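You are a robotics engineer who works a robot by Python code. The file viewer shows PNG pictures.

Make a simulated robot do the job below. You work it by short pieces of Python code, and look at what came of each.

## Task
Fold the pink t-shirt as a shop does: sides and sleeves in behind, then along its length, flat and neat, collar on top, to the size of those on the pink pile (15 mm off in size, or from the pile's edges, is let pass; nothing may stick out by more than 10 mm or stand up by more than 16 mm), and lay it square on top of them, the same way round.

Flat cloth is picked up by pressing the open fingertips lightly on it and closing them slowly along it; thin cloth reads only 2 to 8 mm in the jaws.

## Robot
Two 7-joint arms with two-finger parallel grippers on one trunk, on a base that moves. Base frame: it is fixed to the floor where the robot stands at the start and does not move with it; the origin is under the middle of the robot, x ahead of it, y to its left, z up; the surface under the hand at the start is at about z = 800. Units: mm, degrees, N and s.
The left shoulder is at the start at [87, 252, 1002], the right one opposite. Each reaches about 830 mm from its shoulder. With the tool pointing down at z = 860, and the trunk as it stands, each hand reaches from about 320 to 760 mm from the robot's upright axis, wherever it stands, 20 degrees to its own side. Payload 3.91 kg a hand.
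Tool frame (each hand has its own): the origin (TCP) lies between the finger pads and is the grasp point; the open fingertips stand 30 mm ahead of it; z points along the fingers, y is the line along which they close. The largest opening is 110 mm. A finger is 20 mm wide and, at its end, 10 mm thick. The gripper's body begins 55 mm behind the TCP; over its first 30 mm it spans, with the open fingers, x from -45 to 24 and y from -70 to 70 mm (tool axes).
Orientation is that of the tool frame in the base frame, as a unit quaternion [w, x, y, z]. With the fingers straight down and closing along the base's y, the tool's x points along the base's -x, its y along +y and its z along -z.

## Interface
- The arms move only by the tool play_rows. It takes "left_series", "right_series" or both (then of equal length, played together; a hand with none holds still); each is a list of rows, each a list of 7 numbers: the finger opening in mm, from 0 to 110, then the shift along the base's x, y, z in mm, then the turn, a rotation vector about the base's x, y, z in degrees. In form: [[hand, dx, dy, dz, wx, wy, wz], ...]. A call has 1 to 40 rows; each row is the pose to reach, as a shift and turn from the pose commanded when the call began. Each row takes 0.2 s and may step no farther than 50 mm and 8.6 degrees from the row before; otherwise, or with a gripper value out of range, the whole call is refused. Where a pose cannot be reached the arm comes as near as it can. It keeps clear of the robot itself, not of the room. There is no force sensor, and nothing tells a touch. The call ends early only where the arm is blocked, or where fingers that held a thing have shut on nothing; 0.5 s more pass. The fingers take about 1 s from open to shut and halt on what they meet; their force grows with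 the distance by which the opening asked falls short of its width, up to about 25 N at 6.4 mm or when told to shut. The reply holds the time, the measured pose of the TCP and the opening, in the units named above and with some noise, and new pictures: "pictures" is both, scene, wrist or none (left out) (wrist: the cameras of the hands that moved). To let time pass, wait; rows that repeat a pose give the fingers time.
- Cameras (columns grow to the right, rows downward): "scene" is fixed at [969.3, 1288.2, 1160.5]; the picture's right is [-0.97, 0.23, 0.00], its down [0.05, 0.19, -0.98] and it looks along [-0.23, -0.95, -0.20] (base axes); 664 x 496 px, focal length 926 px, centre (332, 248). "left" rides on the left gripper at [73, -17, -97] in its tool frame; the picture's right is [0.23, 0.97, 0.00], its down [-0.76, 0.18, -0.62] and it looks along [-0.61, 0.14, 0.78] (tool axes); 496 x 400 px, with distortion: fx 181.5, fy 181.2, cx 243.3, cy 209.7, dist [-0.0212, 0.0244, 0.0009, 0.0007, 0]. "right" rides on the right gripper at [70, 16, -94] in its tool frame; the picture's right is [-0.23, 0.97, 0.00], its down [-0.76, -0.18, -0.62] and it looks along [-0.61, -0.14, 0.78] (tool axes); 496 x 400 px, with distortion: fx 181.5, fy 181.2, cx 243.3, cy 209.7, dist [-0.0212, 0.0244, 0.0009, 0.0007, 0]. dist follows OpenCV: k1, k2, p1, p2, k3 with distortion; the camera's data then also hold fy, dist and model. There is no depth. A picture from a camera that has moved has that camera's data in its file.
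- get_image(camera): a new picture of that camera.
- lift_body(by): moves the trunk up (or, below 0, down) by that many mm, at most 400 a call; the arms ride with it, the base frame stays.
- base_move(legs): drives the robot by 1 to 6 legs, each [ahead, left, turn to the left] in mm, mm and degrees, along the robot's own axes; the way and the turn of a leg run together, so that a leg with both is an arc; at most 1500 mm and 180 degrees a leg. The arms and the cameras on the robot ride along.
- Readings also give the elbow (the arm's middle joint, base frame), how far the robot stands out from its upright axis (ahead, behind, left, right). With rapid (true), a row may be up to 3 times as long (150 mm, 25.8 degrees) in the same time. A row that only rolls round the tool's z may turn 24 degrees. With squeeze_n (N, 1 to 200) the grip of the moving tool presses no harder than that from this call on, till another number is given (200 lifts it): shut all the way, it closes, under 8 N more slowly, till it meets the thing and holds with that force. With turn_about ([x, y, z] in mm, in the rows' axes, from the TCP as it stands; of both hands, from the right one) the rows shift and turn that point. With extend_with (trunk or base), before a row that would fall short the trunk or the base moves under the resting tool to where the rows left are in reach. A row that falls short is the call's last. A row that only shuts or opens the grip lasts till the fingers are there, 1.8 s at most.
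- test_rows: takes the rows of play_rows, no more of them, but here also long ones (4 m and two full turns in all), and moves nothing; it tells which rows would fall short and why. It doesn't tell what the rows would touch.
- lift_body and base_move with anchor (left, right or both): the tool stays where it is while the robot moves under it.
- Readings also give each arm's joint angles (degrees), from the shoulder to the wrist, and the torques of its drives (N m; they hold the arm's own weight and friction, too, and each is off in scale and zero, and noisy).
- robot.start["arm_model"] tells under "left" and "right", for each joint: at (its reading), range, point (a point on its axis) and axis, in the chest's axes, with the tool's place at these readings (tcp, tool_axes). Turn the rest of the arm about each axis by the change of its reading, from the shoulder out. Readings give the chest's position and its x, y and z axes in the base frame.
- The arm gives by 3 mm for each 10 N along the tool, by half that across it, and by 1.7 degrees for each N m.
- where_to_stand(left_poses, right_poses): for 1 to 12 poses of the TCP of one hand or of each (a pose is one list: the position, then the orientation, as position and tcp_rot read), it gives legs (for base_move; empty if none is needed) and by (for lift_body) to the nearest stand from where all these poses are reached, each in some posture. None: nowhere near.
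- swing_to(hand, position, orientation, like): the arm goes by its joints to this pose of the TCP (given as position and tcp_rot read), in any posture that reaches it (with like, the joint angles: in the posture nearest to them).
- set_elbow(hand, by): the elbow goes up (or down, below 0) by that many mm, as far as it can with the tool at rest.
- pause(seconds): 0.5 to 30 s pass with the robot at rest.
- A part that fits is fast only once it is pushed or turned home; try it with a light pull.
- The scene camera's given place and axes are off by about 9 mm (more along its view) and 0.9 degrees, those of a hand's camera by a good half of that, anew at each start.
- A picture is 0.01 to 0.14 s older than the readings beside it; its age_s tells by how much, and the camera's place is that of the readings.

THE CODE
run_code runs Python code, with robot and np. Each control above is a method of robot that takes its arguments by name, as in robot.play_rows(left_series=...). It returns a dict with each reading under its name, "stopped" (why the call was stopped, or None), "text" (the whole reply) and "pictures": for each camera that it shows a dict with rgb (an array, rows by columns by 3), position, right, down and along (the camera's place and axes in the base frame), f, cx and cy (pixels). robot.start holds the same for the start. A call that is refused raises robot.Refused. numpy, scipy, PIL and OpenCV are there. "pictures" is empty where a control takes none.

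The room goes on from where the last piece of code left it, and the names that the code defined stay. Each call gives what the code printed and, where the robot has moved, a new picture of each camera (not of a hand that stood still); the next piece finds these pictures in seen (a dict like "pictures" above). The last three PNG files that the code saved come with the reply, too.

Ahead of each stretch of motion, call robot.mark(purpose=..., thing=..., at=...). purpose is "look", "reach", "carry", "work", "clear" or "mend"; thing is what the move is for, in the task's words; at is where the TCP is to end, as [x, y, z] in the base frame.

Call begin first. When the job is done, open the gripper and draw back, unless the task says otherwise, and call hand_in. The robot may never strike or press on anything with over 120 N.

Request:
begin()

```text
The code runs in /workdir/runs/start0.
clock: 0.0
left_position: [524.5, 93.2, 1026.2]
left_tcp_rot: [-0.001, -0.001, 1.0, 0.001]
left_opening: 109.9
left_joint angles: [154.0, 22.4, -93.3, 85.1, 115.7, -99.8, 64.2]
left_joint torques: [17.47, 0.08, 8.31, -5.94, -0.01, 0.12, 0.32]
left_elbow: [369.2, 351.1, 1152.0]
right_position: [485.8, -330.2, 940.8]
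right_tcp_rot: [0.004, -0.002, 1.0, 0.001]
right_opening: 109.9
right_joint angles: [152.0, 61.6, -100.6, 108.1, 105.5, -97.8, 46.2]
right_joint torques: [13.22, -3.65, 7.96, -1.4, -0.13, -0.27, 0.05]
right_elbow: [255.1, -531.0, 1079.0]
trunk travel left (down, up): [-261.0, 253.0]
robot x, y, heading: [0.8, -1.1, -0.0]
stands out: [570.0, 320.0, 420.0, 600.0]
chest position: [71.1, 0.1, 1013.9]
chest axes: [[0.8129, 0.0, -0.5824], [0.0, 1.0, 0.0], [0.5824, 0.0, 0.8129]]
at 0 s; pictures: scene, right, left
```

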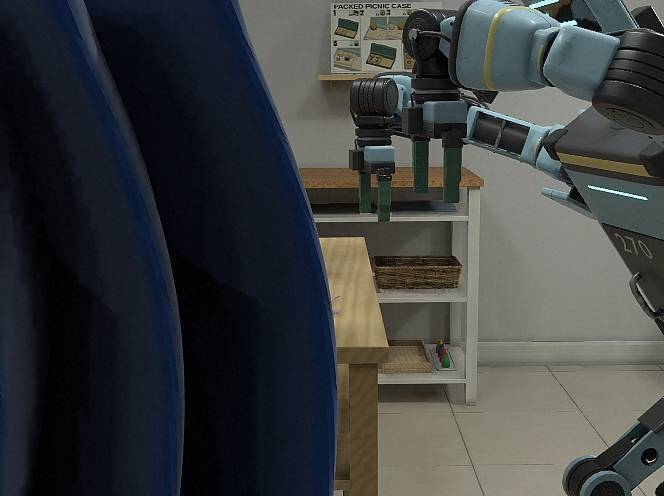

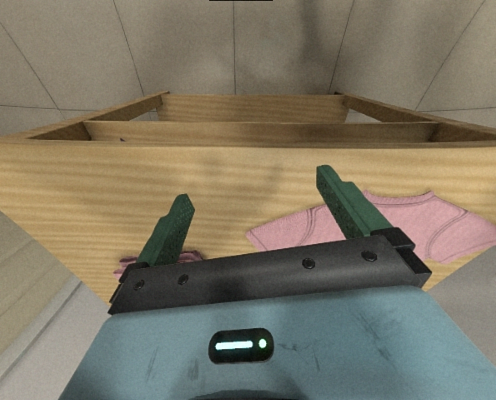

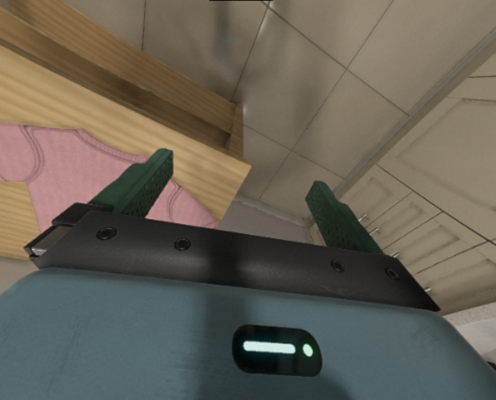

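```python
from PIL import Image
import cv2, json
st=robot.start
for k,v in st.items():
    if k not in('pictures',): print(k, v)
for c,p in st['pictures'].items():
    print(c,{k:v for k,v in p.items() if k!='rgb'})
    im=Image.fromarray(p['rgb']); im.resize((im.width*2,im.height*2),Image.LANCZOS).save(f'{c}0.png')
```

```text
stopped None
text clock: 0.0
left_position: [524.5, 93.2, 1026.2]
left_tcp_rot: [-0.001, -0.001, 1.0, 0.001]
left_opening: 109.9
left_joint angles: [154.0, 22.4, -93.3, 85.1, 115.7, -99.8, 64.2]
left_joint torques: [17.47, 0.08, 8.31, -5.94, -0.01, 0.12, 0.32]
left_elbow: [369.2, 351.1, 1152.0]
right_position: [485.8, -330.2, 940.8]
right_tcp_rot: [0.004, -0.002, 1.0, 0.001]
right_opening: 109.9
right_joint angles: [152.0, 61.6, -100.6, 108.1, 105.5, -97.8, 46.2]
right_joint torques: [13.22, -3.65, 7.96, -1.4, -0.13, -0.27, 0.05]
right_elbow: [255.1, -531.0, 1079.0]
trunk travel left (down, up): [-261.0, 253.0]
robot x, y, heading: [0.8, -1.1, -0.0]
stands out: [570.0, 320.0, 420.0, 600.0]
chest position: [71.1, 0.1, 1013.9]
chest axes: [[0.8129, 0.0, -0.5824], [0.0, 1.0, 0.0], [0.5824, 0.0, 0.8129]]
clock 0.0
left_position [524.5, 93.2, 1026.2]
left_tcp_rot [-0.001, -0.001, 1.0, 0.001]
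left_opening 109.9
left_joint angles [154.0, 22.4, -93.3, 85.1, 115.7, -99.8, 64.2]
left_joint torques [17.47, 0.08, 8.31, -5.94, -0.01, 0.12, 0.32]
left_elbow [369.2, 351.1, 1152.0]
right_position [485.8, -330.2, 940.8]
right_tcp_rot [0.004, -0.002, 1.0, 0.001]
right_opening 109.9
right_joint angles [152.0, 61.6, -100.6, 108.1, 105.5, -97.8, 46.2]
right_joint torques [13.22, -3.65, 7.96, -1.4, -0.13, -0.27, 0.05]
right_elbow [255.1, -531.0, 1079.0]
trunk travel left (down, up) [-261.0, 253.0]
robot x, y, heading [0.8, -1.1, -0.0]
stands out [570.0, 320.0, 420.0, 600.0]
chest position [71.1, 0.1, 1013.9]
chest axes [[0.8129, 0.0, -0.5824], [0.0, 1.0, 0.0], [0.5824, 0.0, 0.8129]]
arm_model {'left': {'at': [153.98, 22.45, -93.33, 85.08, 115.69, -99.81, 64.18], 'range': [[-66.0, 170.0], [-23.0, 147.0], [-147.0, 147.0], [2.0, 144.0], [-164.0, 164.0], [-115.0, 115.0], [-172.0, 172.0]], 'point': [[20.0, 182.0, 0.0], [20.0, 252.0, 0.0], [60.5, 290.1, 82.9], [161.5, 351.4, 285.9], [198.0, 278.0, 348.0], [250.9, 92.8, 428.9], [282.8, 93.0, 384.1]], 'axis': [[0.0, -1.0, 0.0], [-0.8987, 0.0, 0.4386], [-0.4054, -0.3818, -0.8306], [0.8874, 0.0537, -0.4578], [-0.2533, 0.8866, -0.3871], [-0.7318, -0.4373, -0.5227], [-0.5803, -0.0024, 0.8144]], 'slides': [False, False, False, False, False, False, False], 'tcp': [361.1, 93.3, 274.1], 'tool_axes': [[-0.8144, -0.002, -0.5803], [-0.003, 1.0, 0.0008], [0.5803, 0.0024, -0.8144]]}, 'right': {'at': [151.96, 61.55, -100.6, 108.11, 105.53, -97.83, 46.25], 'range': [[-66.0, 170.0], [-23.0, 147.0], [-147.0, 147.0], [2.0, 144.0], [-164.0, 164.0], [-115.0, 115.0], [-172.0, 172.0]], 'point': [[20.0, -182.0, 0.0], [20.0, -252.0, 0.0], [42.4, -339.8, 42.0], [111.6, -530.6, 160.2], [169.6, -480.7, 228.9], [267.9, -330.6, 335.9], [300.3, -330.5, 291.4]],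 'axis': [[0.0, -1.0, 0.0], [0.8826, 0.0, -0.4701], [0.2239, -0.8793, 0.4204], [-0.7915, 0.0876, 0.6048], [0.4709, 0.7183, 0.5122], [0.5873, -0.6885, 0.4256], [0.588, 0.0016, -0.8088]], 'slides': [False, False, False, False, False, False, False], 'tcp': [379.6, -330.3, 182.2], 'tool_axes': [[-0.8088, -0.0043, -0.588], [-0.0044, 1.0, -0.0012], [0.588, 0.0016, -0.8088]]}}
scene {'position': array([ 969.3, 1288.2, 1160.5]), 'right': array([-0.9727,  0.232 ,  0.    ]), 'down': array([ 0.0457,  0.1917, -0.9804]), 'along': array([-0.2274, -0.9537, -0.197 ]), 'f': 925.5, 'cx': 332.0, 'cy': 248.0, 'age_s': 0.087}
right {'position': array([ 414.3, -314.6, 1032.6]), 'right': array([0.2217, 0.9751, 0.0027]), 'down': array([ 0.7574, -0.174 ,  0.6294]), 'along': array([ 0.6142, -0.1374, -0.7772]), 'f': 181.5, 'cx': 243.3, 'cy': 209.7, 'fy': 181.2, 'dist': array([-0.0212,  0.0244,  0.0009,  0.0007,  0.    ]), 'model': 'radial', 'age_s': 0.092}
left {'position': array([ 452.4,   75.5, 1123.3]), 'right': array([-0.2303,  0.9731,  0.0019]), 'down': array([0.7618, 0.1792, 0.6226]), 'along': array([ 0.6055,  0.1448, -0.7826]), 'f': 181.5, 'cx': 243.3, 'cy': 209.7, 'fy': 181.2, 'dist': array([-0.0212,  0.0244,  0.0009,  0.0007,  0.    ]), 'model': 'radial', 'age_s': 0.087}
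at 0 s; pictures: scene0.png, right0.png, left0.png
```

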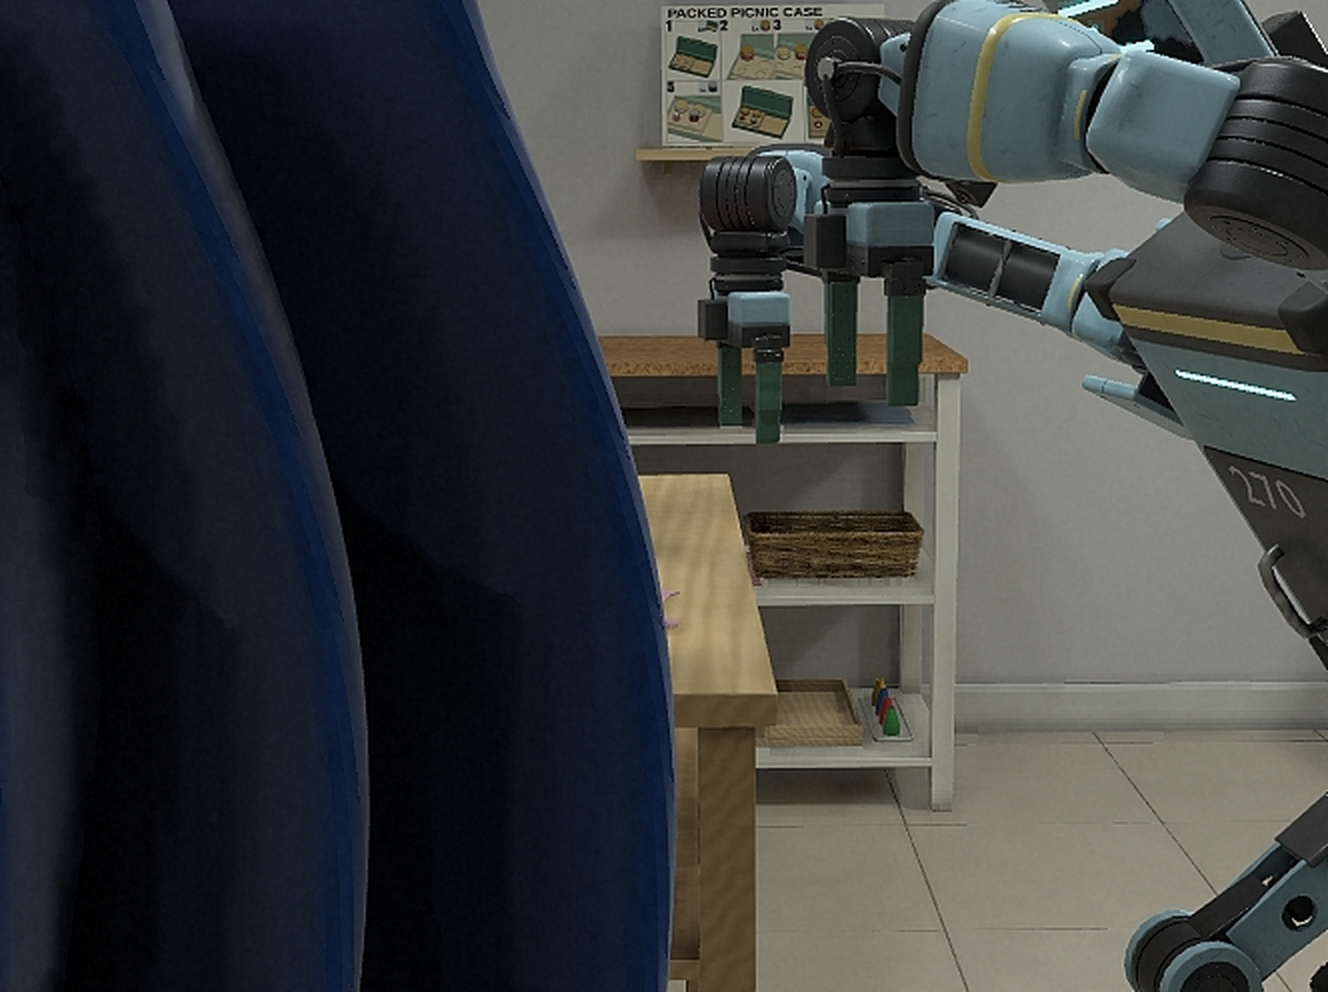

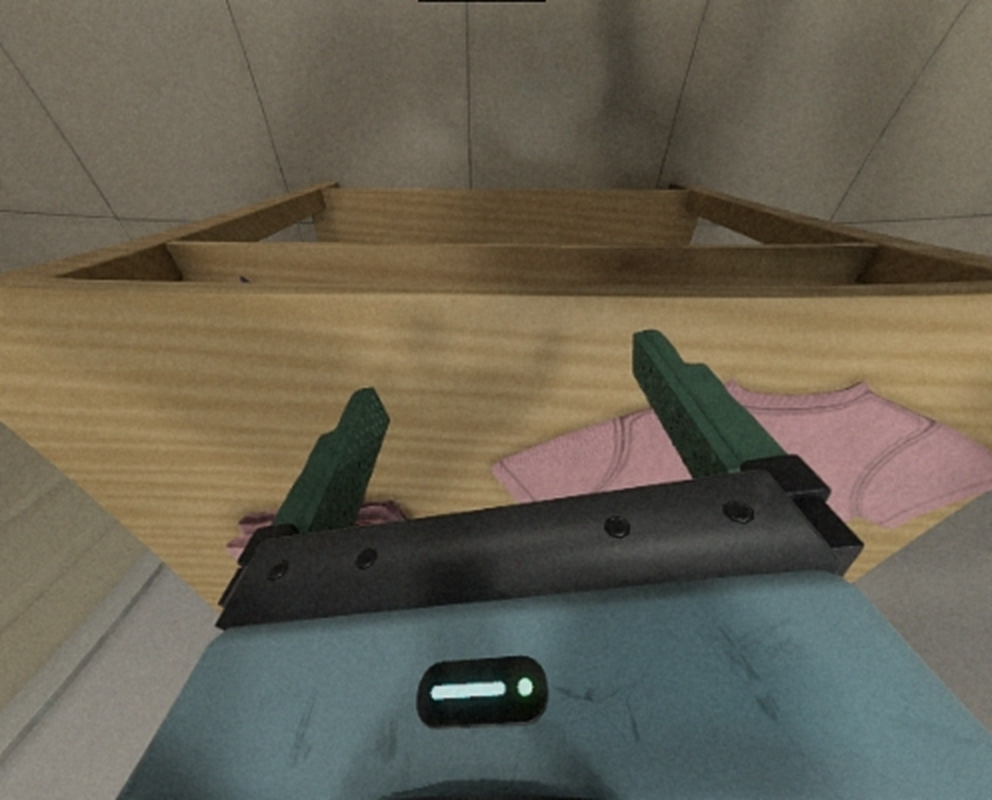

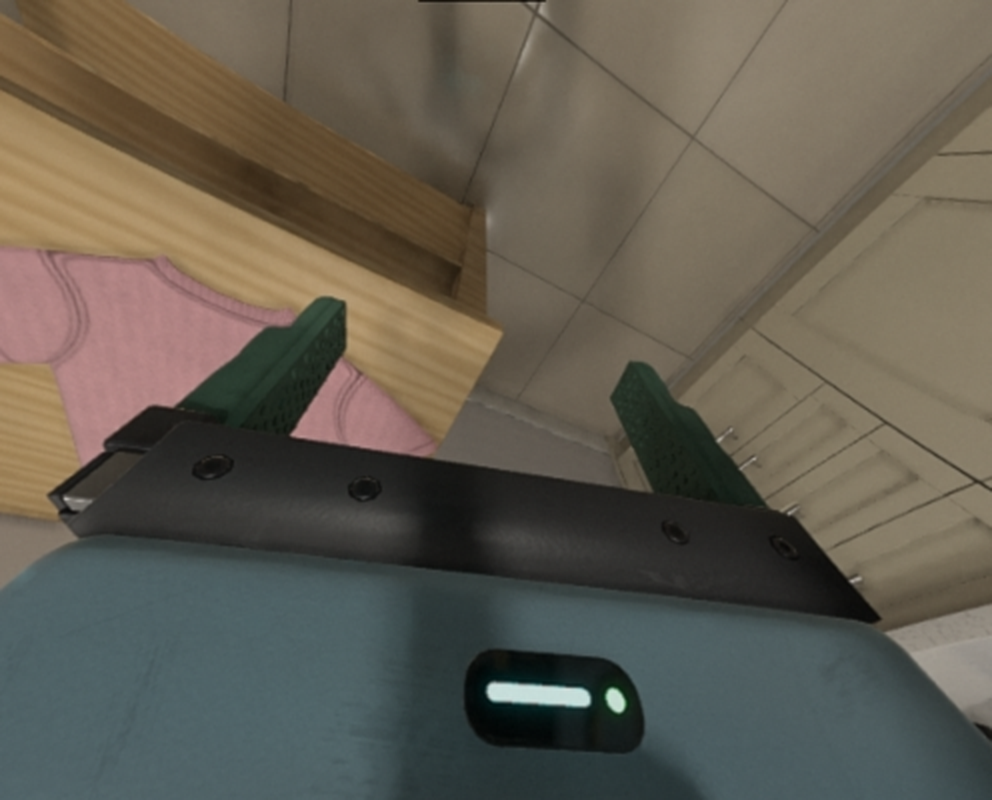

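```python
from scipy.spatial.transform import Rotation as Rot
from PIL import ImageDraw
def proj(p,P):
    P=np.asarray(P,float); d=P-np.asarray(p['position'],float)
    X=d@np.asarray(p['right']);Y=d@np.asarray(p['down']);Z=d@np.asarray(p['along'])
    Zs=np.where(Z>1,Z,1)
    x=X/Zs;y=Y/Zs
    r2=x*x+y*y
    if 'dist' in p and p['dist'] is not None:
        k1,k2,p1,p2,k3=p['dist']
        rad=1+k1*r2+k2*r2**2+k3*r2**3
        x,y=x*rad+2*p1*x*y+p2*(r2+2*x*x), y*rad+p1*(r2+2*y*y)+2*p2*x*y
    u=p['f']*x+p['cx'];v=p.get('fy',p['f'])*y+p['cy']
    bad=(Z<=1)|(r2>5)
    return np.stack([np.where(bad,-1e4,u),np.where(bad,-1e4,v)],-1)
def ray(p,uv):
    uv=np.asarray(uv,float).reshape(-1,1,2)
    K=np.array([[p['f'],0,p['cx']],[0,p.get('fy',p['f']),p['cy']],[0,0,1]])
    D=np.asarray(p.get('dist',np.zeros(5)),float)
    n=cv2.undistortPointsIter(uv,K,D,None,None,(cv2.TERM_CRITERIA_COUNT|cv2.TERM_CRITERIA_EPS,50,1e-9)).reshape(-1,2)
    d=n[:,:1]*np.asarray(p['right'])+n[:,1:]*np.asarray(p['down'])+np.asarray(p['along'])
    return d/np.linalg.norm(d,axis=1,keepdims=True)
def back(p,uv,z=800):
    d=ray(p,uv);o=np.asarray(p['position'],float)
    return o+d*((z-o[2])/d[:,2])[:,None]
def ortho(p,x0=350,x1=1150,y0=-800,y1=400,z=800,s=1.0,grid=50,name=None,interp=cv2.INTER_CUBIC):
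    # picture: up = +x, left = +y
    xs=x1-(np.arange(int((x1-x0)*s))+.5)/s; ys=y1-(np.arange(int((y1-y0)*s))+.5)/s
    X,Y=np.meshgrid(xs,ys,indexing='ij')
    uv=proj(p,np.stack([X,Y,np.full_like(X,z)],-1)).astype(np.float32)
    out=cv2.remap(np.ascontiguousarray(p['rgb']),uv[...,0],uv[...,1],interp)
    if name:
        im=Image.fromarray(out).convert('RGB');dr=ImageDraw.Draw(im,'RGBA')
        if grid:
            for x in range(int(np.ceil(x0/grid))*grid,int(x1)+1,grid):
                dr.line([(0,(x1-x)*s),(im.width,(x1-x)*s)],fill=(0,255,255,70));dr.text((2,(x1-x)*s),str(x),fill=(255,255,0,255))
            for y in range(int(np.ceil(y0/grid))*grid,int(y1)+1,grid):
                dr.line([((y1-y)*s,0),((y1-y)*s,im.height)],fill=(0,255,255,70));dr.text(((y1-y)*s+2,2),str(y),fill=(255,255,0,255))
        im.save(name)
    return out
P0=robot.start['pictures']
ortho(P0['right'],name='o_r.png',y0=-900,y1=500);ortho(P0['left'],name='o_l.png',y0=-900,y1=500)
print(back(P0['scene'],[[388,348],[365,237],[338,298],[338,313]]))
```

```text
[[ 634.52124331  194.61724163  800.        ]
 [ 458.49336612 -555.08406191  800.        ]
 [ 635.81075587  -70.11731678  800.        ]
 [ 656.74725675   15.28026464  800.        ]]
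at 0 s; pictures: o_r.png, o_l.png
```

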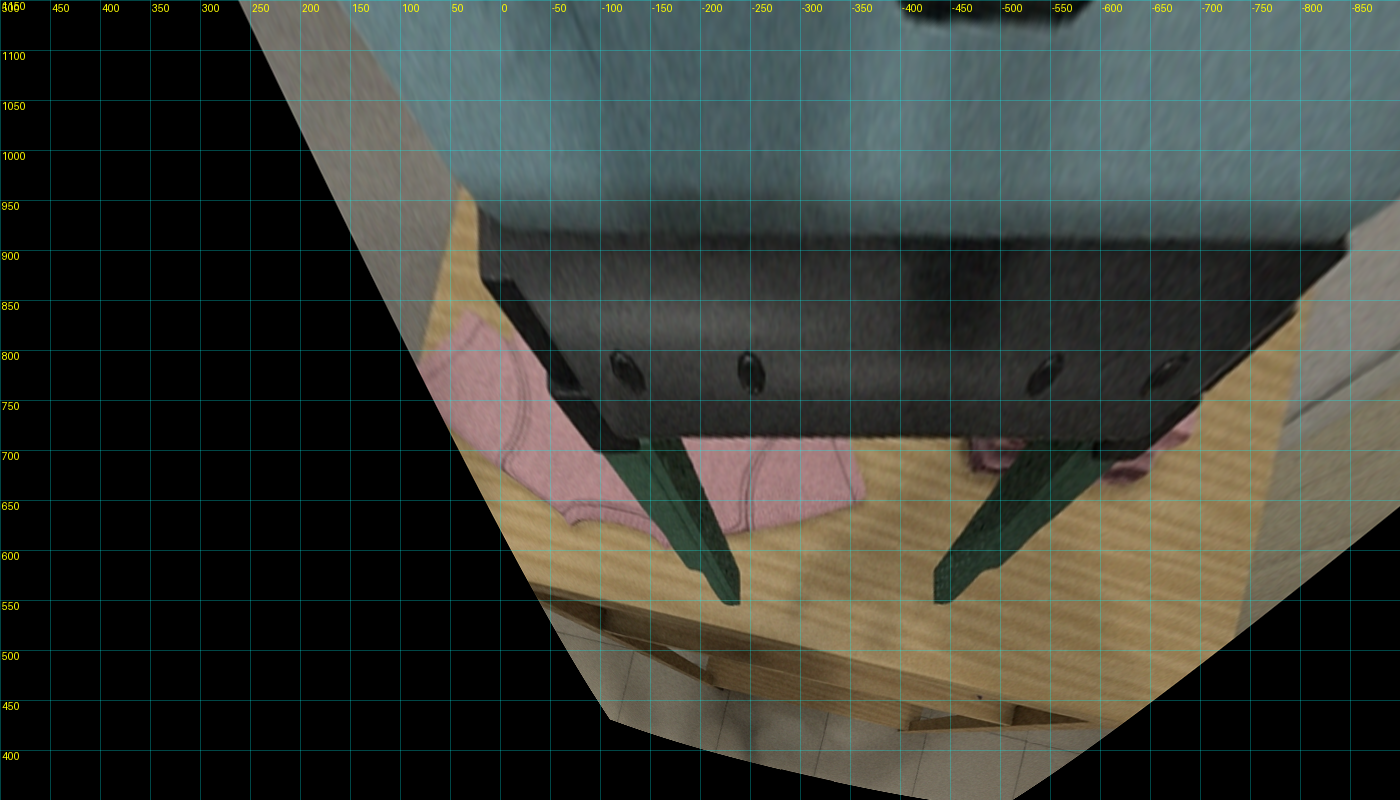

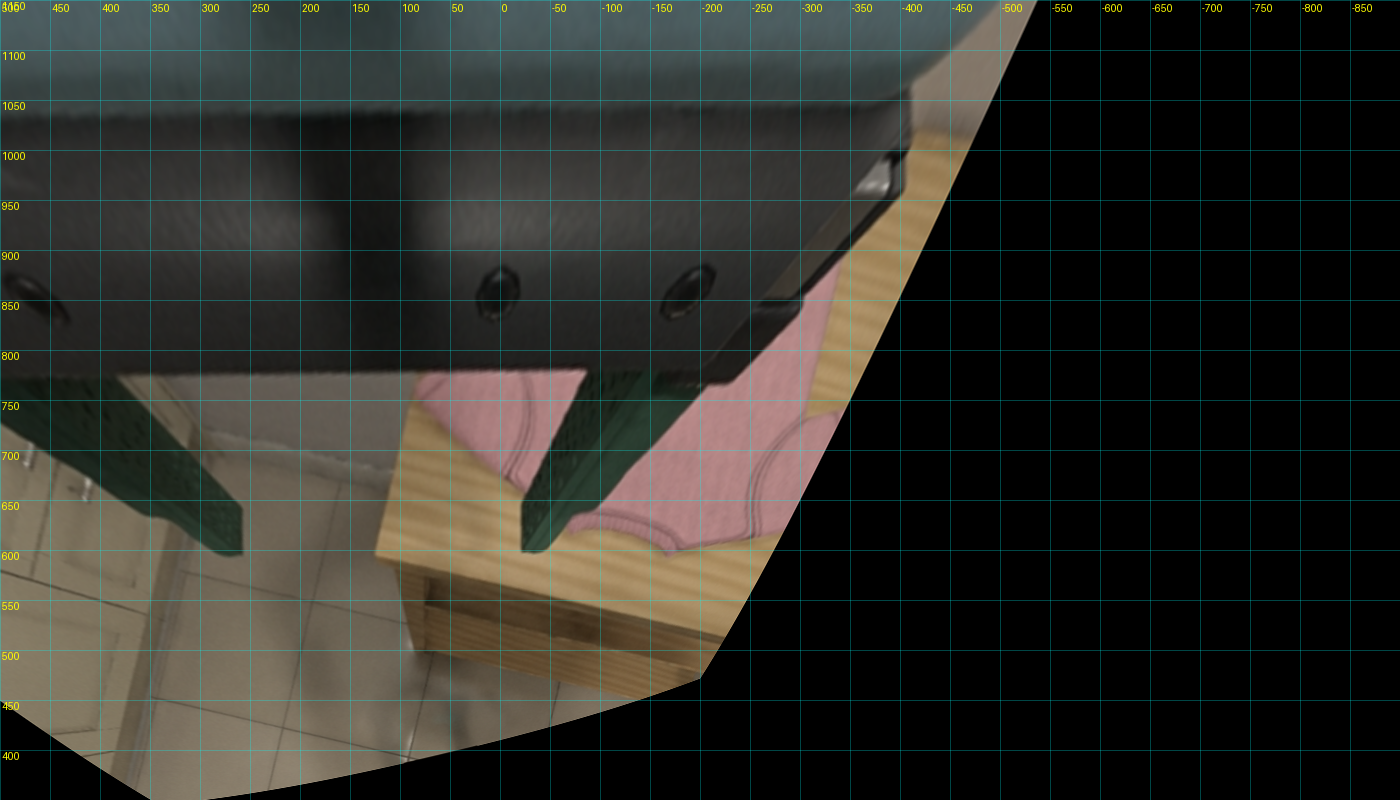

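```python
pl=P0['left'];pr=P0['right']
print('table corner',back(pl,[[251,166],[218,227],[0,46]]))
print('r edge',back(pr,[[0,144],[248,146],[495,147],[0,211],[108,298],[495,251],[425,290]]))
print('floor things',back(pl,[[310,220],[345,192],[400,130],[495,35],[240,195]],z=0))
print('shelf', back(pr,[[84,122],[436,123]],z=575), back(pr,[[165,94],[340,94]],z=200))
q=[0,0,1,0]
def Q(R):
    x,y,z,w=R.as_quat(); return [w,x,y,z]
def RQ(q): return Rot.from_quat([q[1],q[2],q[3],q[0]])
Rdown=RQ([0,0,1,0])
print(robot.test_rows(left_series=[[110,0,0,150,0,-12,0]],right_series=[[110,40,0,230,0,-12,0]])['text'])
print(robot.where_to_stand(left_poses=[[980,-110,830,0,0,1,0]],right_poses=[[740,40,830,0,0,1,0]])['text'])
```

```text
table corner [[ 595.06025422  124.98973392  800.        ]
 [ 769.88186008   87.19509077  800.        ]
 [ 514.4001514  -226.09992824  800.        ]]
r edge [[ 428.67690184 -625.05605282  800.        ]
 [ 496.44132439 -326.42625612  800.        ]
 [ 569.57849151  -27.88257636  800.        ]
 [ 513.09528995 -735.35064204  800.        ]
 [ 816.84656179 -782.68112794  800.        ]
 [ 805.90166466   93.99525178  800.        ]
 [ 957.02266741   35.51043848  800.        ]]
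floor things [[1301.08685664  847.65709688    0.        ]
 [ 987.03794823  974.18597853    0.        ]
 [ 529.21072735 1038.0607897     0.        ]
 [ 146.69527129 1106.37851071    0.        ]
 [1191.04899916  227.24852414    0.        ]]
shelf [[ 436.61546387 -698.01981013  575.        ]
 [ 622.63086538   96.9480274   575.        ]] [[ 436.20577858 -630.66951391  200.        ]
 [ 588.59766969   34.82413033  200.        ]]
every row is in reach
legs: [[600.0, 450.0, 0.0], [0.0, 0.0, -90.0]]
by: 0.0
at 0 s; pictures: scene
```

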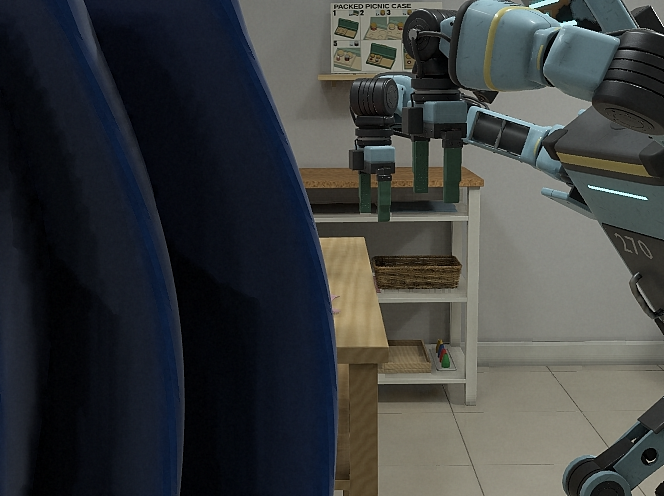

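```python
state={'left':dict(p=np.array(st['left_position']),R=RQ(st['left_tcp_rot']),o=110.0),
       'right':dict(p=np.array(st['right_position']),R=RQ(st['right_tcp_rot']),o=110.0)}
def smooth(n): 
    t=np.arange(1,n+1)/n; return t*t*(3-2*t)*0.5+t*0.5
robot.mark(purpose='look',thing='pink t-shirt and pink pile',at=[545,-400,1160])
ts=smooth(8)
L=[[110,40*t,-110*t,150*t,0,-12*t,0] for t in ts]
R_=[[110,60*t,-70*t,220*t,0,-12*t,0] for t in ts]
r=robot.play_rows(left_series=L,right_series=R_,pictures='wrist')
print(r['text'])
P1={c:robot.get_image(camera=c)['pictures'][c] for c in('left','right')}
ortho(P1['right'],name='o_r.png',y0=-900,y1=300,x0=400,x1=1150);ortho(P1['left'],name='o_l.png',y0=-900,y1=300,x0=400,x1=1150)
```

```text
clock: 2.1
left_position: [563.4, -16.3, 1176.3]
left_tcp_rot: [0.103, -0.002, 0.995, -0.001]
left_opening: 109.9
left_joint angles: [165.1, -8.0, -89.6, 36.1, 109.7, -109.6, 47.9]
left_joint torques: [16.97, 4.87, 4.57, -5.42, -0.15, 0.35, 0.34]
left_elbow: [339.0, 176.1, 1208.2]
right_position: [545.8, -400.4, 1160.7]
right_tcp_rot: [0.107, -0.004, 0.994, 0.002]
right_opening: 109.9
right_joint angles: [166.9, 48.4, -92.9, 68.8, 102.0, -114.1, 22.2]
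right_joint torques: [14.77, -5.9, 6.29, -0.7, -0.25, 0.02, 0.09]
right_elbow: [272.0, -481.0, 1160.0]
left joints allow a turn about the tool's z of: [220.0, 0.0]
right joints allow a turn about the tool's z of: [150.0, -190.0]
trunk travel left (down, up): [-261.0, 253.0]
robot x, y, heading: [0.8, -1.1, -0.0]
stands out: [600.0, 320.0, 310.0, 550.0]
chest position: [71.3, 0.2, 1013.0]
chest axes: [[0.8124, -0.0001, -0.5831], [0.0, 1.0, -0.0001], [0.5831, 0.0001, 0.8124]]
at 2 s; pictures: scene, right, left, o_r.png, o_l.png
```

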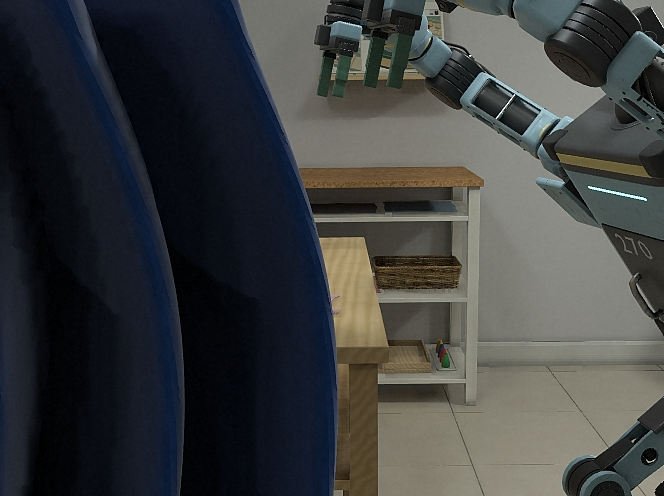

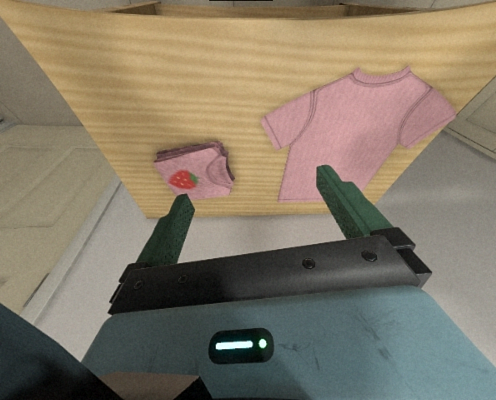

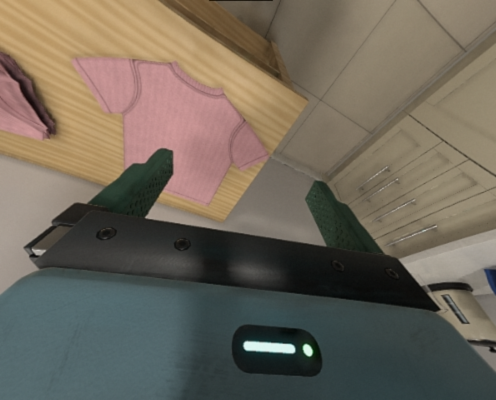

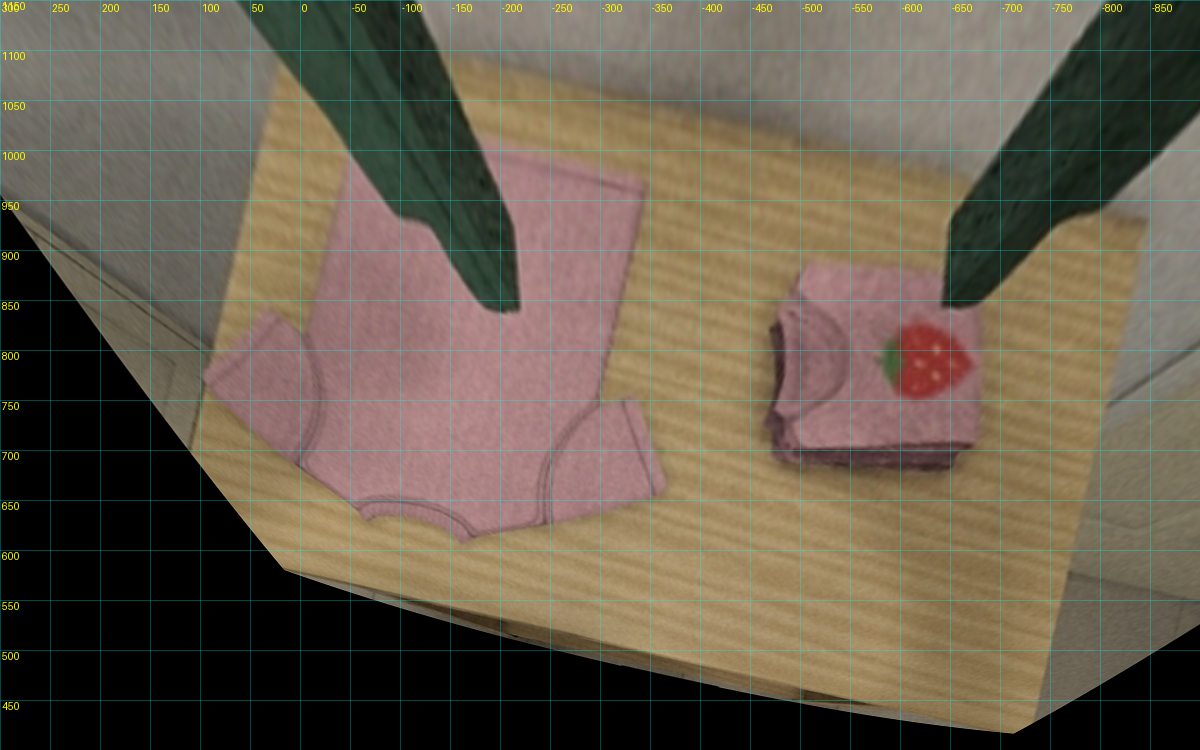

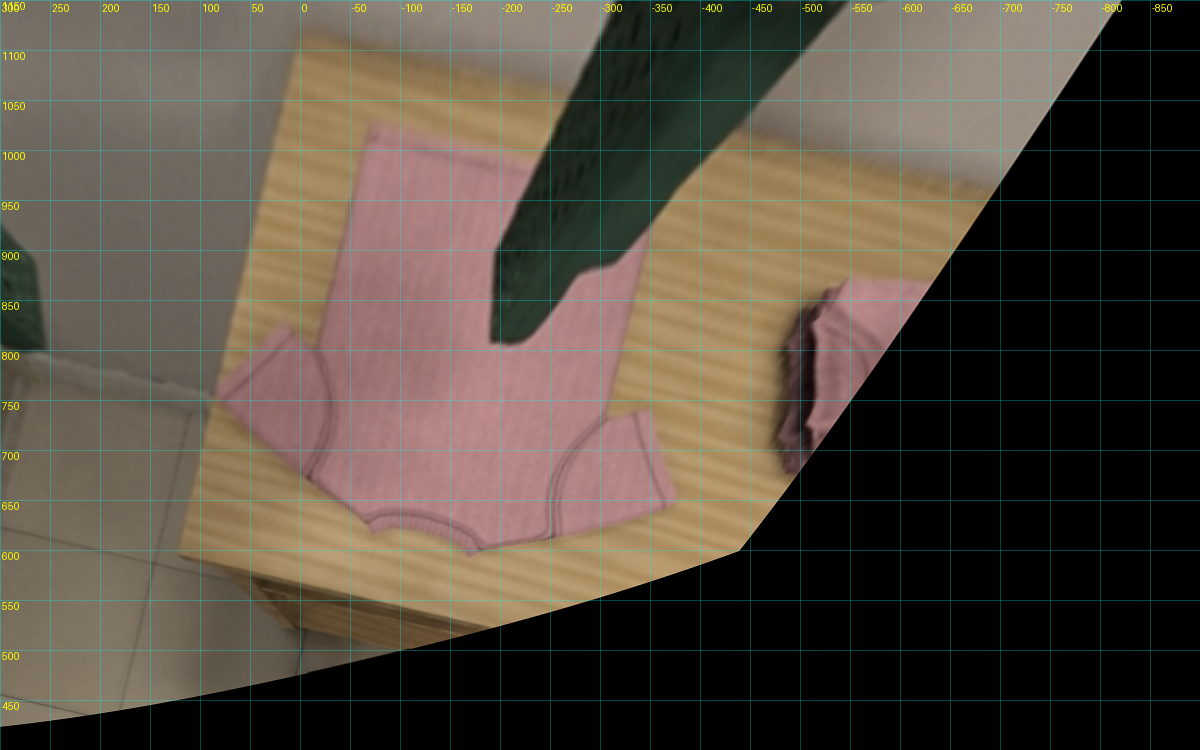

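```python
def snap(c,n=6):
    ps=[];rs=[]
    for i in range(n):
        r=robot.get_image(camera=c);ps.append(r['pictures'][c]);rs.append(r)
    p=dict(ps[-1]);p['rgb']=np.clip(np.mean([q['rgb'].astype(float) for q in ps],0)+.5,0,255).astype(np.uint8)
    for k in('position','right','down','along'): p[k]=np.mean([q[k] for q in ps],0)
    p['cam']=c
    return p
print(robot.get_image(camera='left').keys())
P1={c:snap(c) for c in('left','right')}
def crop(p,u0,v0,u1,v1,s,name,tick=10):
    im=Image.fromarray(p['rgb'][v0:v1,u0:u1]).resize(((u1-u0)*s,(v1-v0)*s),Image.BICUBIC)
    dr=ImageDraw.Draw(im,'RGBA')
    for u in range((u0+tick-1)//tick*tick,u1,tick):
        X=(u-u0+.5)*s;dr.line([(X,0),(X,im.height)],fill=(0,255,255,40));dr.text((X+1,1),str(u),fill=(255,255,0,255))
    for v in range((v0+tick-1)//tick*tick,v1,tick):
        Y=(v-v0+.5)*s;dr.line([(0,Y),(im.width,Y)],fill=(0,255,255,40));dr.text((1,Y+1),str(v),fill=(255,255,0,255))
    im.save(name)
crop(P1['right'],135,125,255,225,9,'c1.png');crop(P1['right'],250,55,470,225,6,'c2.png');crop(P1['left'],0,35,320,230,4,'c3.png')
```

```text
dict_keys(['stopped', 'text', 'taken', 'pictures'])
at 2 s; pictures: c1.png, c2.png, c3.png
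```

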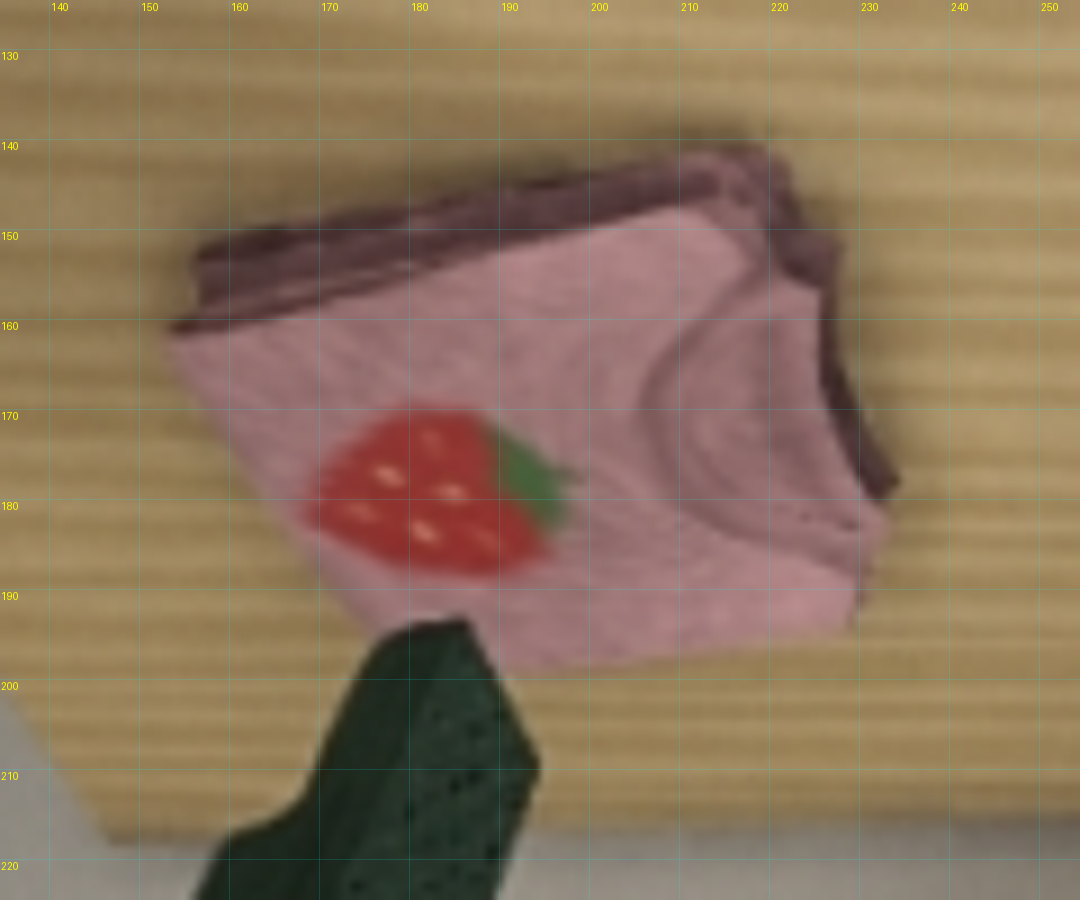

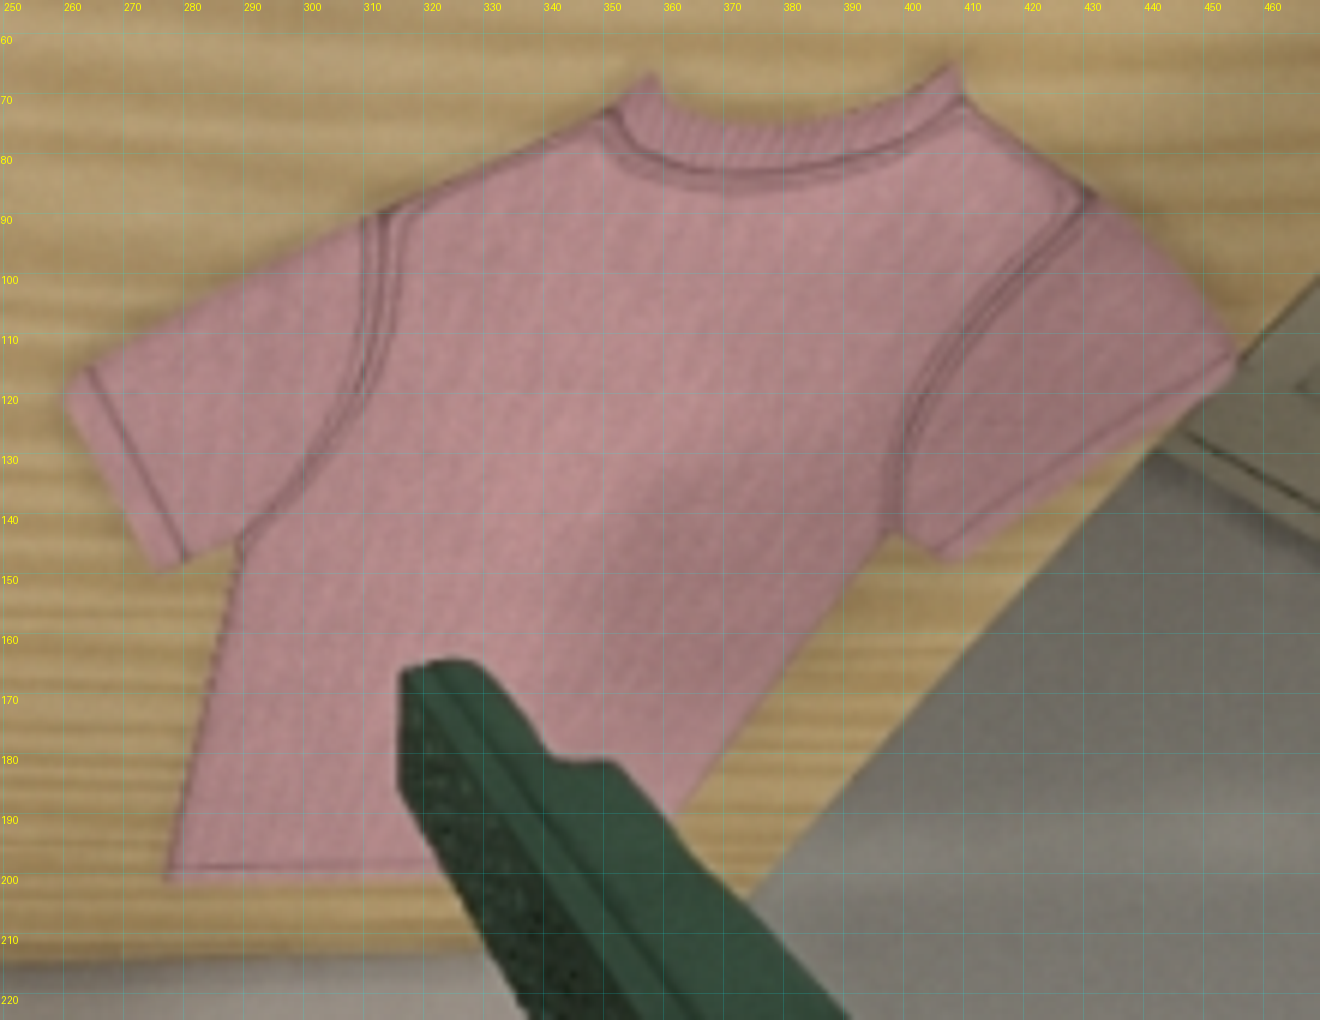

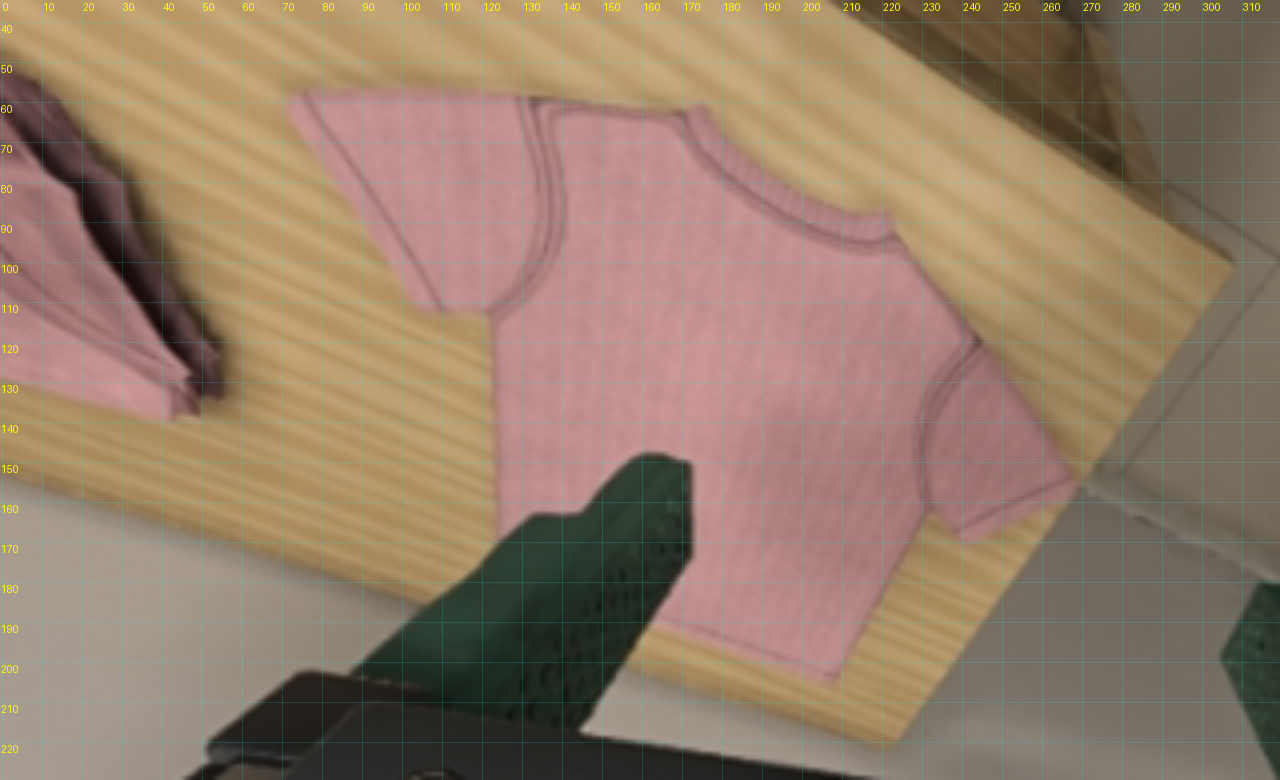

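```python
MOUNT={'left':dict(t=np.array([73,-17,-97.]),right=[0.23,0.97,0],down=[-0.76,0.18,-0.62],along=[-0.61,0.14,0.78]),
       'right':dict(t=np.array([70,16,-94.]),right=[-0.23,0.97,0],down=[-0.76,-0.18,-0.62],along=[-0.61,-0.14,0.78])}
for c in P0: P0[c]['cam']=c
# precise told mounts
for c in('left','right'):
    out=[]
    for p,rd in((P0[c],st),(P1[c],r)):
        R=RQ(rd[c+'_tcp_rot']).as_matrix();t=np.array(rd[c+'_position'])
        out.append((R.T@(p['position']-t),R.T@np.stack([p['right'],p['down'],p['along']],1)))
        print(c,out[-1][0].round(2),out[-1][1].T.round(4).tolist())
    M=Rot.from_matrix(np.mean([o[1] for o in out],0)).as_matrix()
    MOUNT[c]=dict(t=np.mean([o[0] for o in out],0),M=M)
def toolcam(c,dx=np.zeros(6)):
    M=MOUNT[c]['M']@Rot.from_rotvec(np.radians(dx[3:])).as_matrix()
    p={k:P0[c][k] for k in('f','fy','cx','cy','dist')}
    p.update(position=MOUNT[c]['t']+dx[:3],right=M[:,0],down=M[:,1],along=M[:,2]);return p
ims=[]
for c in('left','right'):
    for sgn in(-1,1):
        pts=[[x,sgn*y,30] for x in(-10,10) for y in(55,65)]
        uv=proj(toolcam(c),pts);print(c,sgn,uv.round(1).tolist())
        u0,v0=(uv.mean(0)-25).astype(int)
        s=10
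        im=Image.fromarray(np.clip(P1[c]['rgb'][v0:v0+60,u0:u0+50]*1.7,0,255).astype(np.uint8)).resize((500,600),Image.BICUBIC)
        dr=ImageDraw.Draw(im)
        for u,v in uv: dr.ellipse([(u-u0+.5)*s-3,(v-v0+.5)*s-3,(u-u0+.5)*s+3,(v-v0+.5)*s+3],fill=(255,0,0))
        dr.text((2,2),f'{c} {u0},{v0}',fill=(255,255,0))
        ims.append(im)
W=Image.new('RGB',(1000,1200))
for i,im in enumerate(ims):W.paste(im,(500*(i%2),600*(i//2)))
W.save('f.png')
```

```text
left [ 72.33 -17.36 -96.99] [[0.2284, 0.9736, 0.0005], [-0.7609, 0.1789, -0.6238], [-0.6074, 0.142, 0.7817]]
left [ 72.33 -17.65 -96.52] [[0.2284, 0.9736, 0.0001], [-0.7603, 0.1783, -0.6245], [-0.608, 0.1426, 0.7811]]
right [ 70.7   16.07 -92.34] [[-0.2256, 0.9742, 0.001], [-0.7617, -0.1758, -0.6237], [-0.6074, -0.1414, 0.7818]]
right [ 71.15  15.98 -92.31] [[-0.226, 0.9741, -0.001], [-0.7603, -0.1769, -0.6251], [-0.6091, -0.1406, 0.7806]]
left -1 [[173.8, 180.6], [160.8, 178.1], [173.7, 157.1], [159.5, 154.1]]
left 1 [[302.2, 205.7], [312.7, 207.8], [312.7, 186.7], [323.8, 189.1]]
right -1 [[183.8, 207.1], [173.1, 209.1], [173.0, 187.6], [161.6, 190.0]]
right 1 [[316.4, 181.6], [329.9, 179.1], [316.9, 157.4], [331.7, 154.3]]
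at 2 s; pictures: f.png
```

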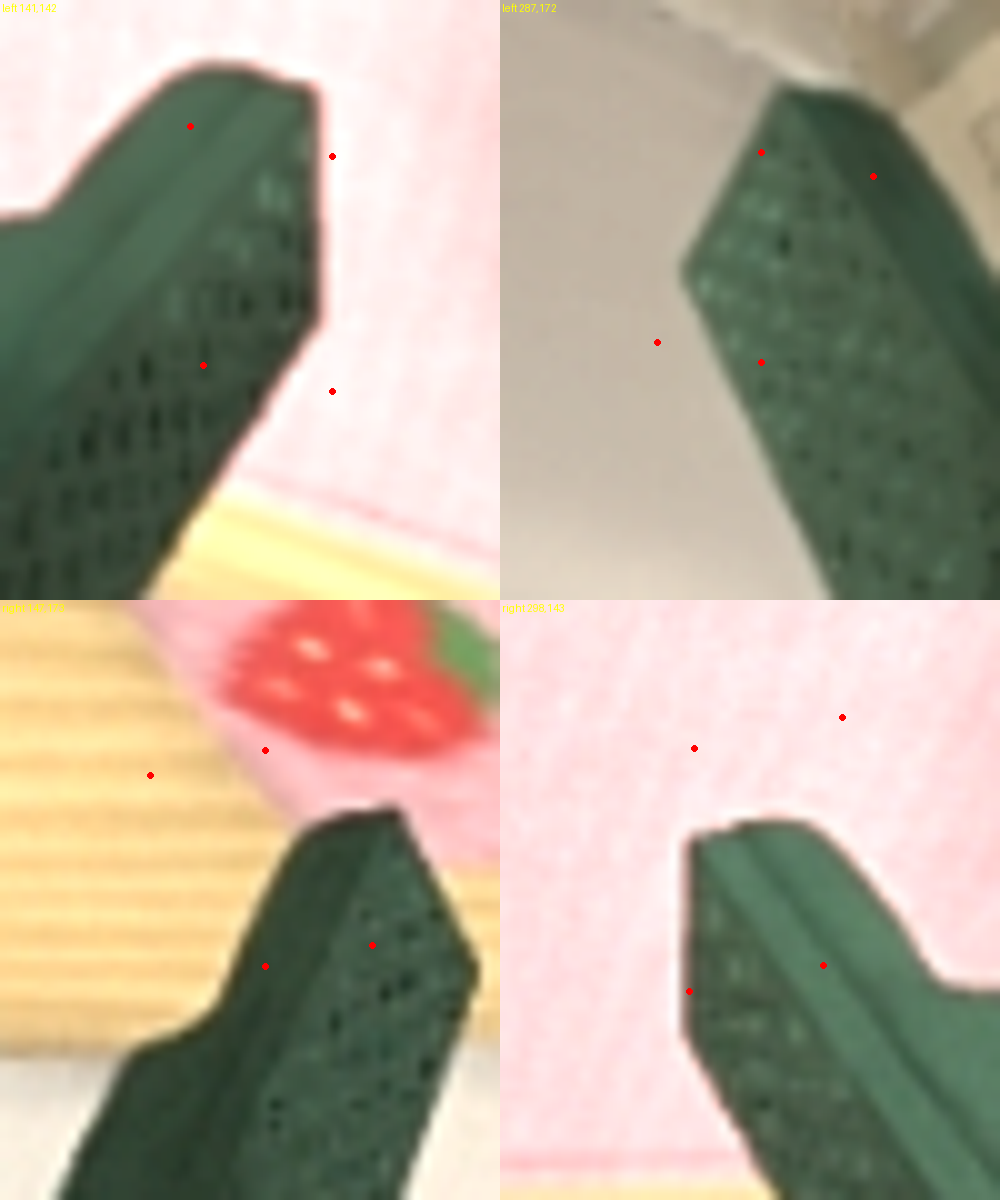

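```python
from scipy.optimize import least_squares
FING={'left':[([10,-55,30],[172.2,150.3]),([-10,-55,30],[172.4,173.7]),([10,55,30],[314.8,179.7]),([-10,55,30],[304.6,198.3])],
      'right':[([10,-55,30],[186.4,192.9]),([-10,-55,30],[194.5,209.3]),([10,55,30],[316.3,166.1]),([-10,55,30],[315.8,185.7])]}
CAL={'left':np.zeros(6),'right':np.zeros(6)}
def fix(p,dx=None,e=None):
    c=p['cam'];dx=CAL[c] if dx is None else dx
    Mw=np.stack([p['right'],p['down'],p['along']],1)
    U,_,Vt=np.linalg.svd(Mw);Mw=U@Vt
    Rt=Mw@MOUNT[c]['M'].T
    M=Mw@Rot.from_rotvec(np.radians(dx[3:])).as_matrix();pos=p['position']+Rt@dx[:3]
    if e is not None:
        pos=pos+e[:3];M=Rot.from_rotvec(np.radians(e[3:])).as_matrix()@M
    q=dict(p);q.update(position=pos,right=M[:,0],down=M[:,1],along=M[:,2]);return q
def prior(c,dx):
    a=MOUNT[c]['M'].T@dx[:3]
    return np.r_[a/np.array([5,5,10.]),dx[3:]/0.6]
for c in CAL:
    def f(dx):
        return np.r_[(proj(toolcam(c,dx),[a for a,b in FING[c]])-np.array([b for a,b in FING[c]])).ravel()/0.7,prior(c,dx)]
    s=least_squares(f,np.zeros(6));CAL[c]=s.x;print(c,s.x.round(2),(s.fun[:8]*.7).round(1))
crop(P0['right'],235,175,496,275,5,'c1.png');crop(P0['left'],0,100,270,270,5,'c2.png')
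```

```text
left [-5.07  0.97 -0.01 -0.38 -0.17  0.54] [ 0.  -0.7  0.3  0.5  0.1 -0.5 -0.4  0.9]
right [ 12.06  -2.54 -10.31  -0.05  -0.13   0.17] [-0.4 -0.6  0.5  0.4 -0.2 -0.7  0.   0.9]
at 2 s; pictures: c1.png, c2.png
```

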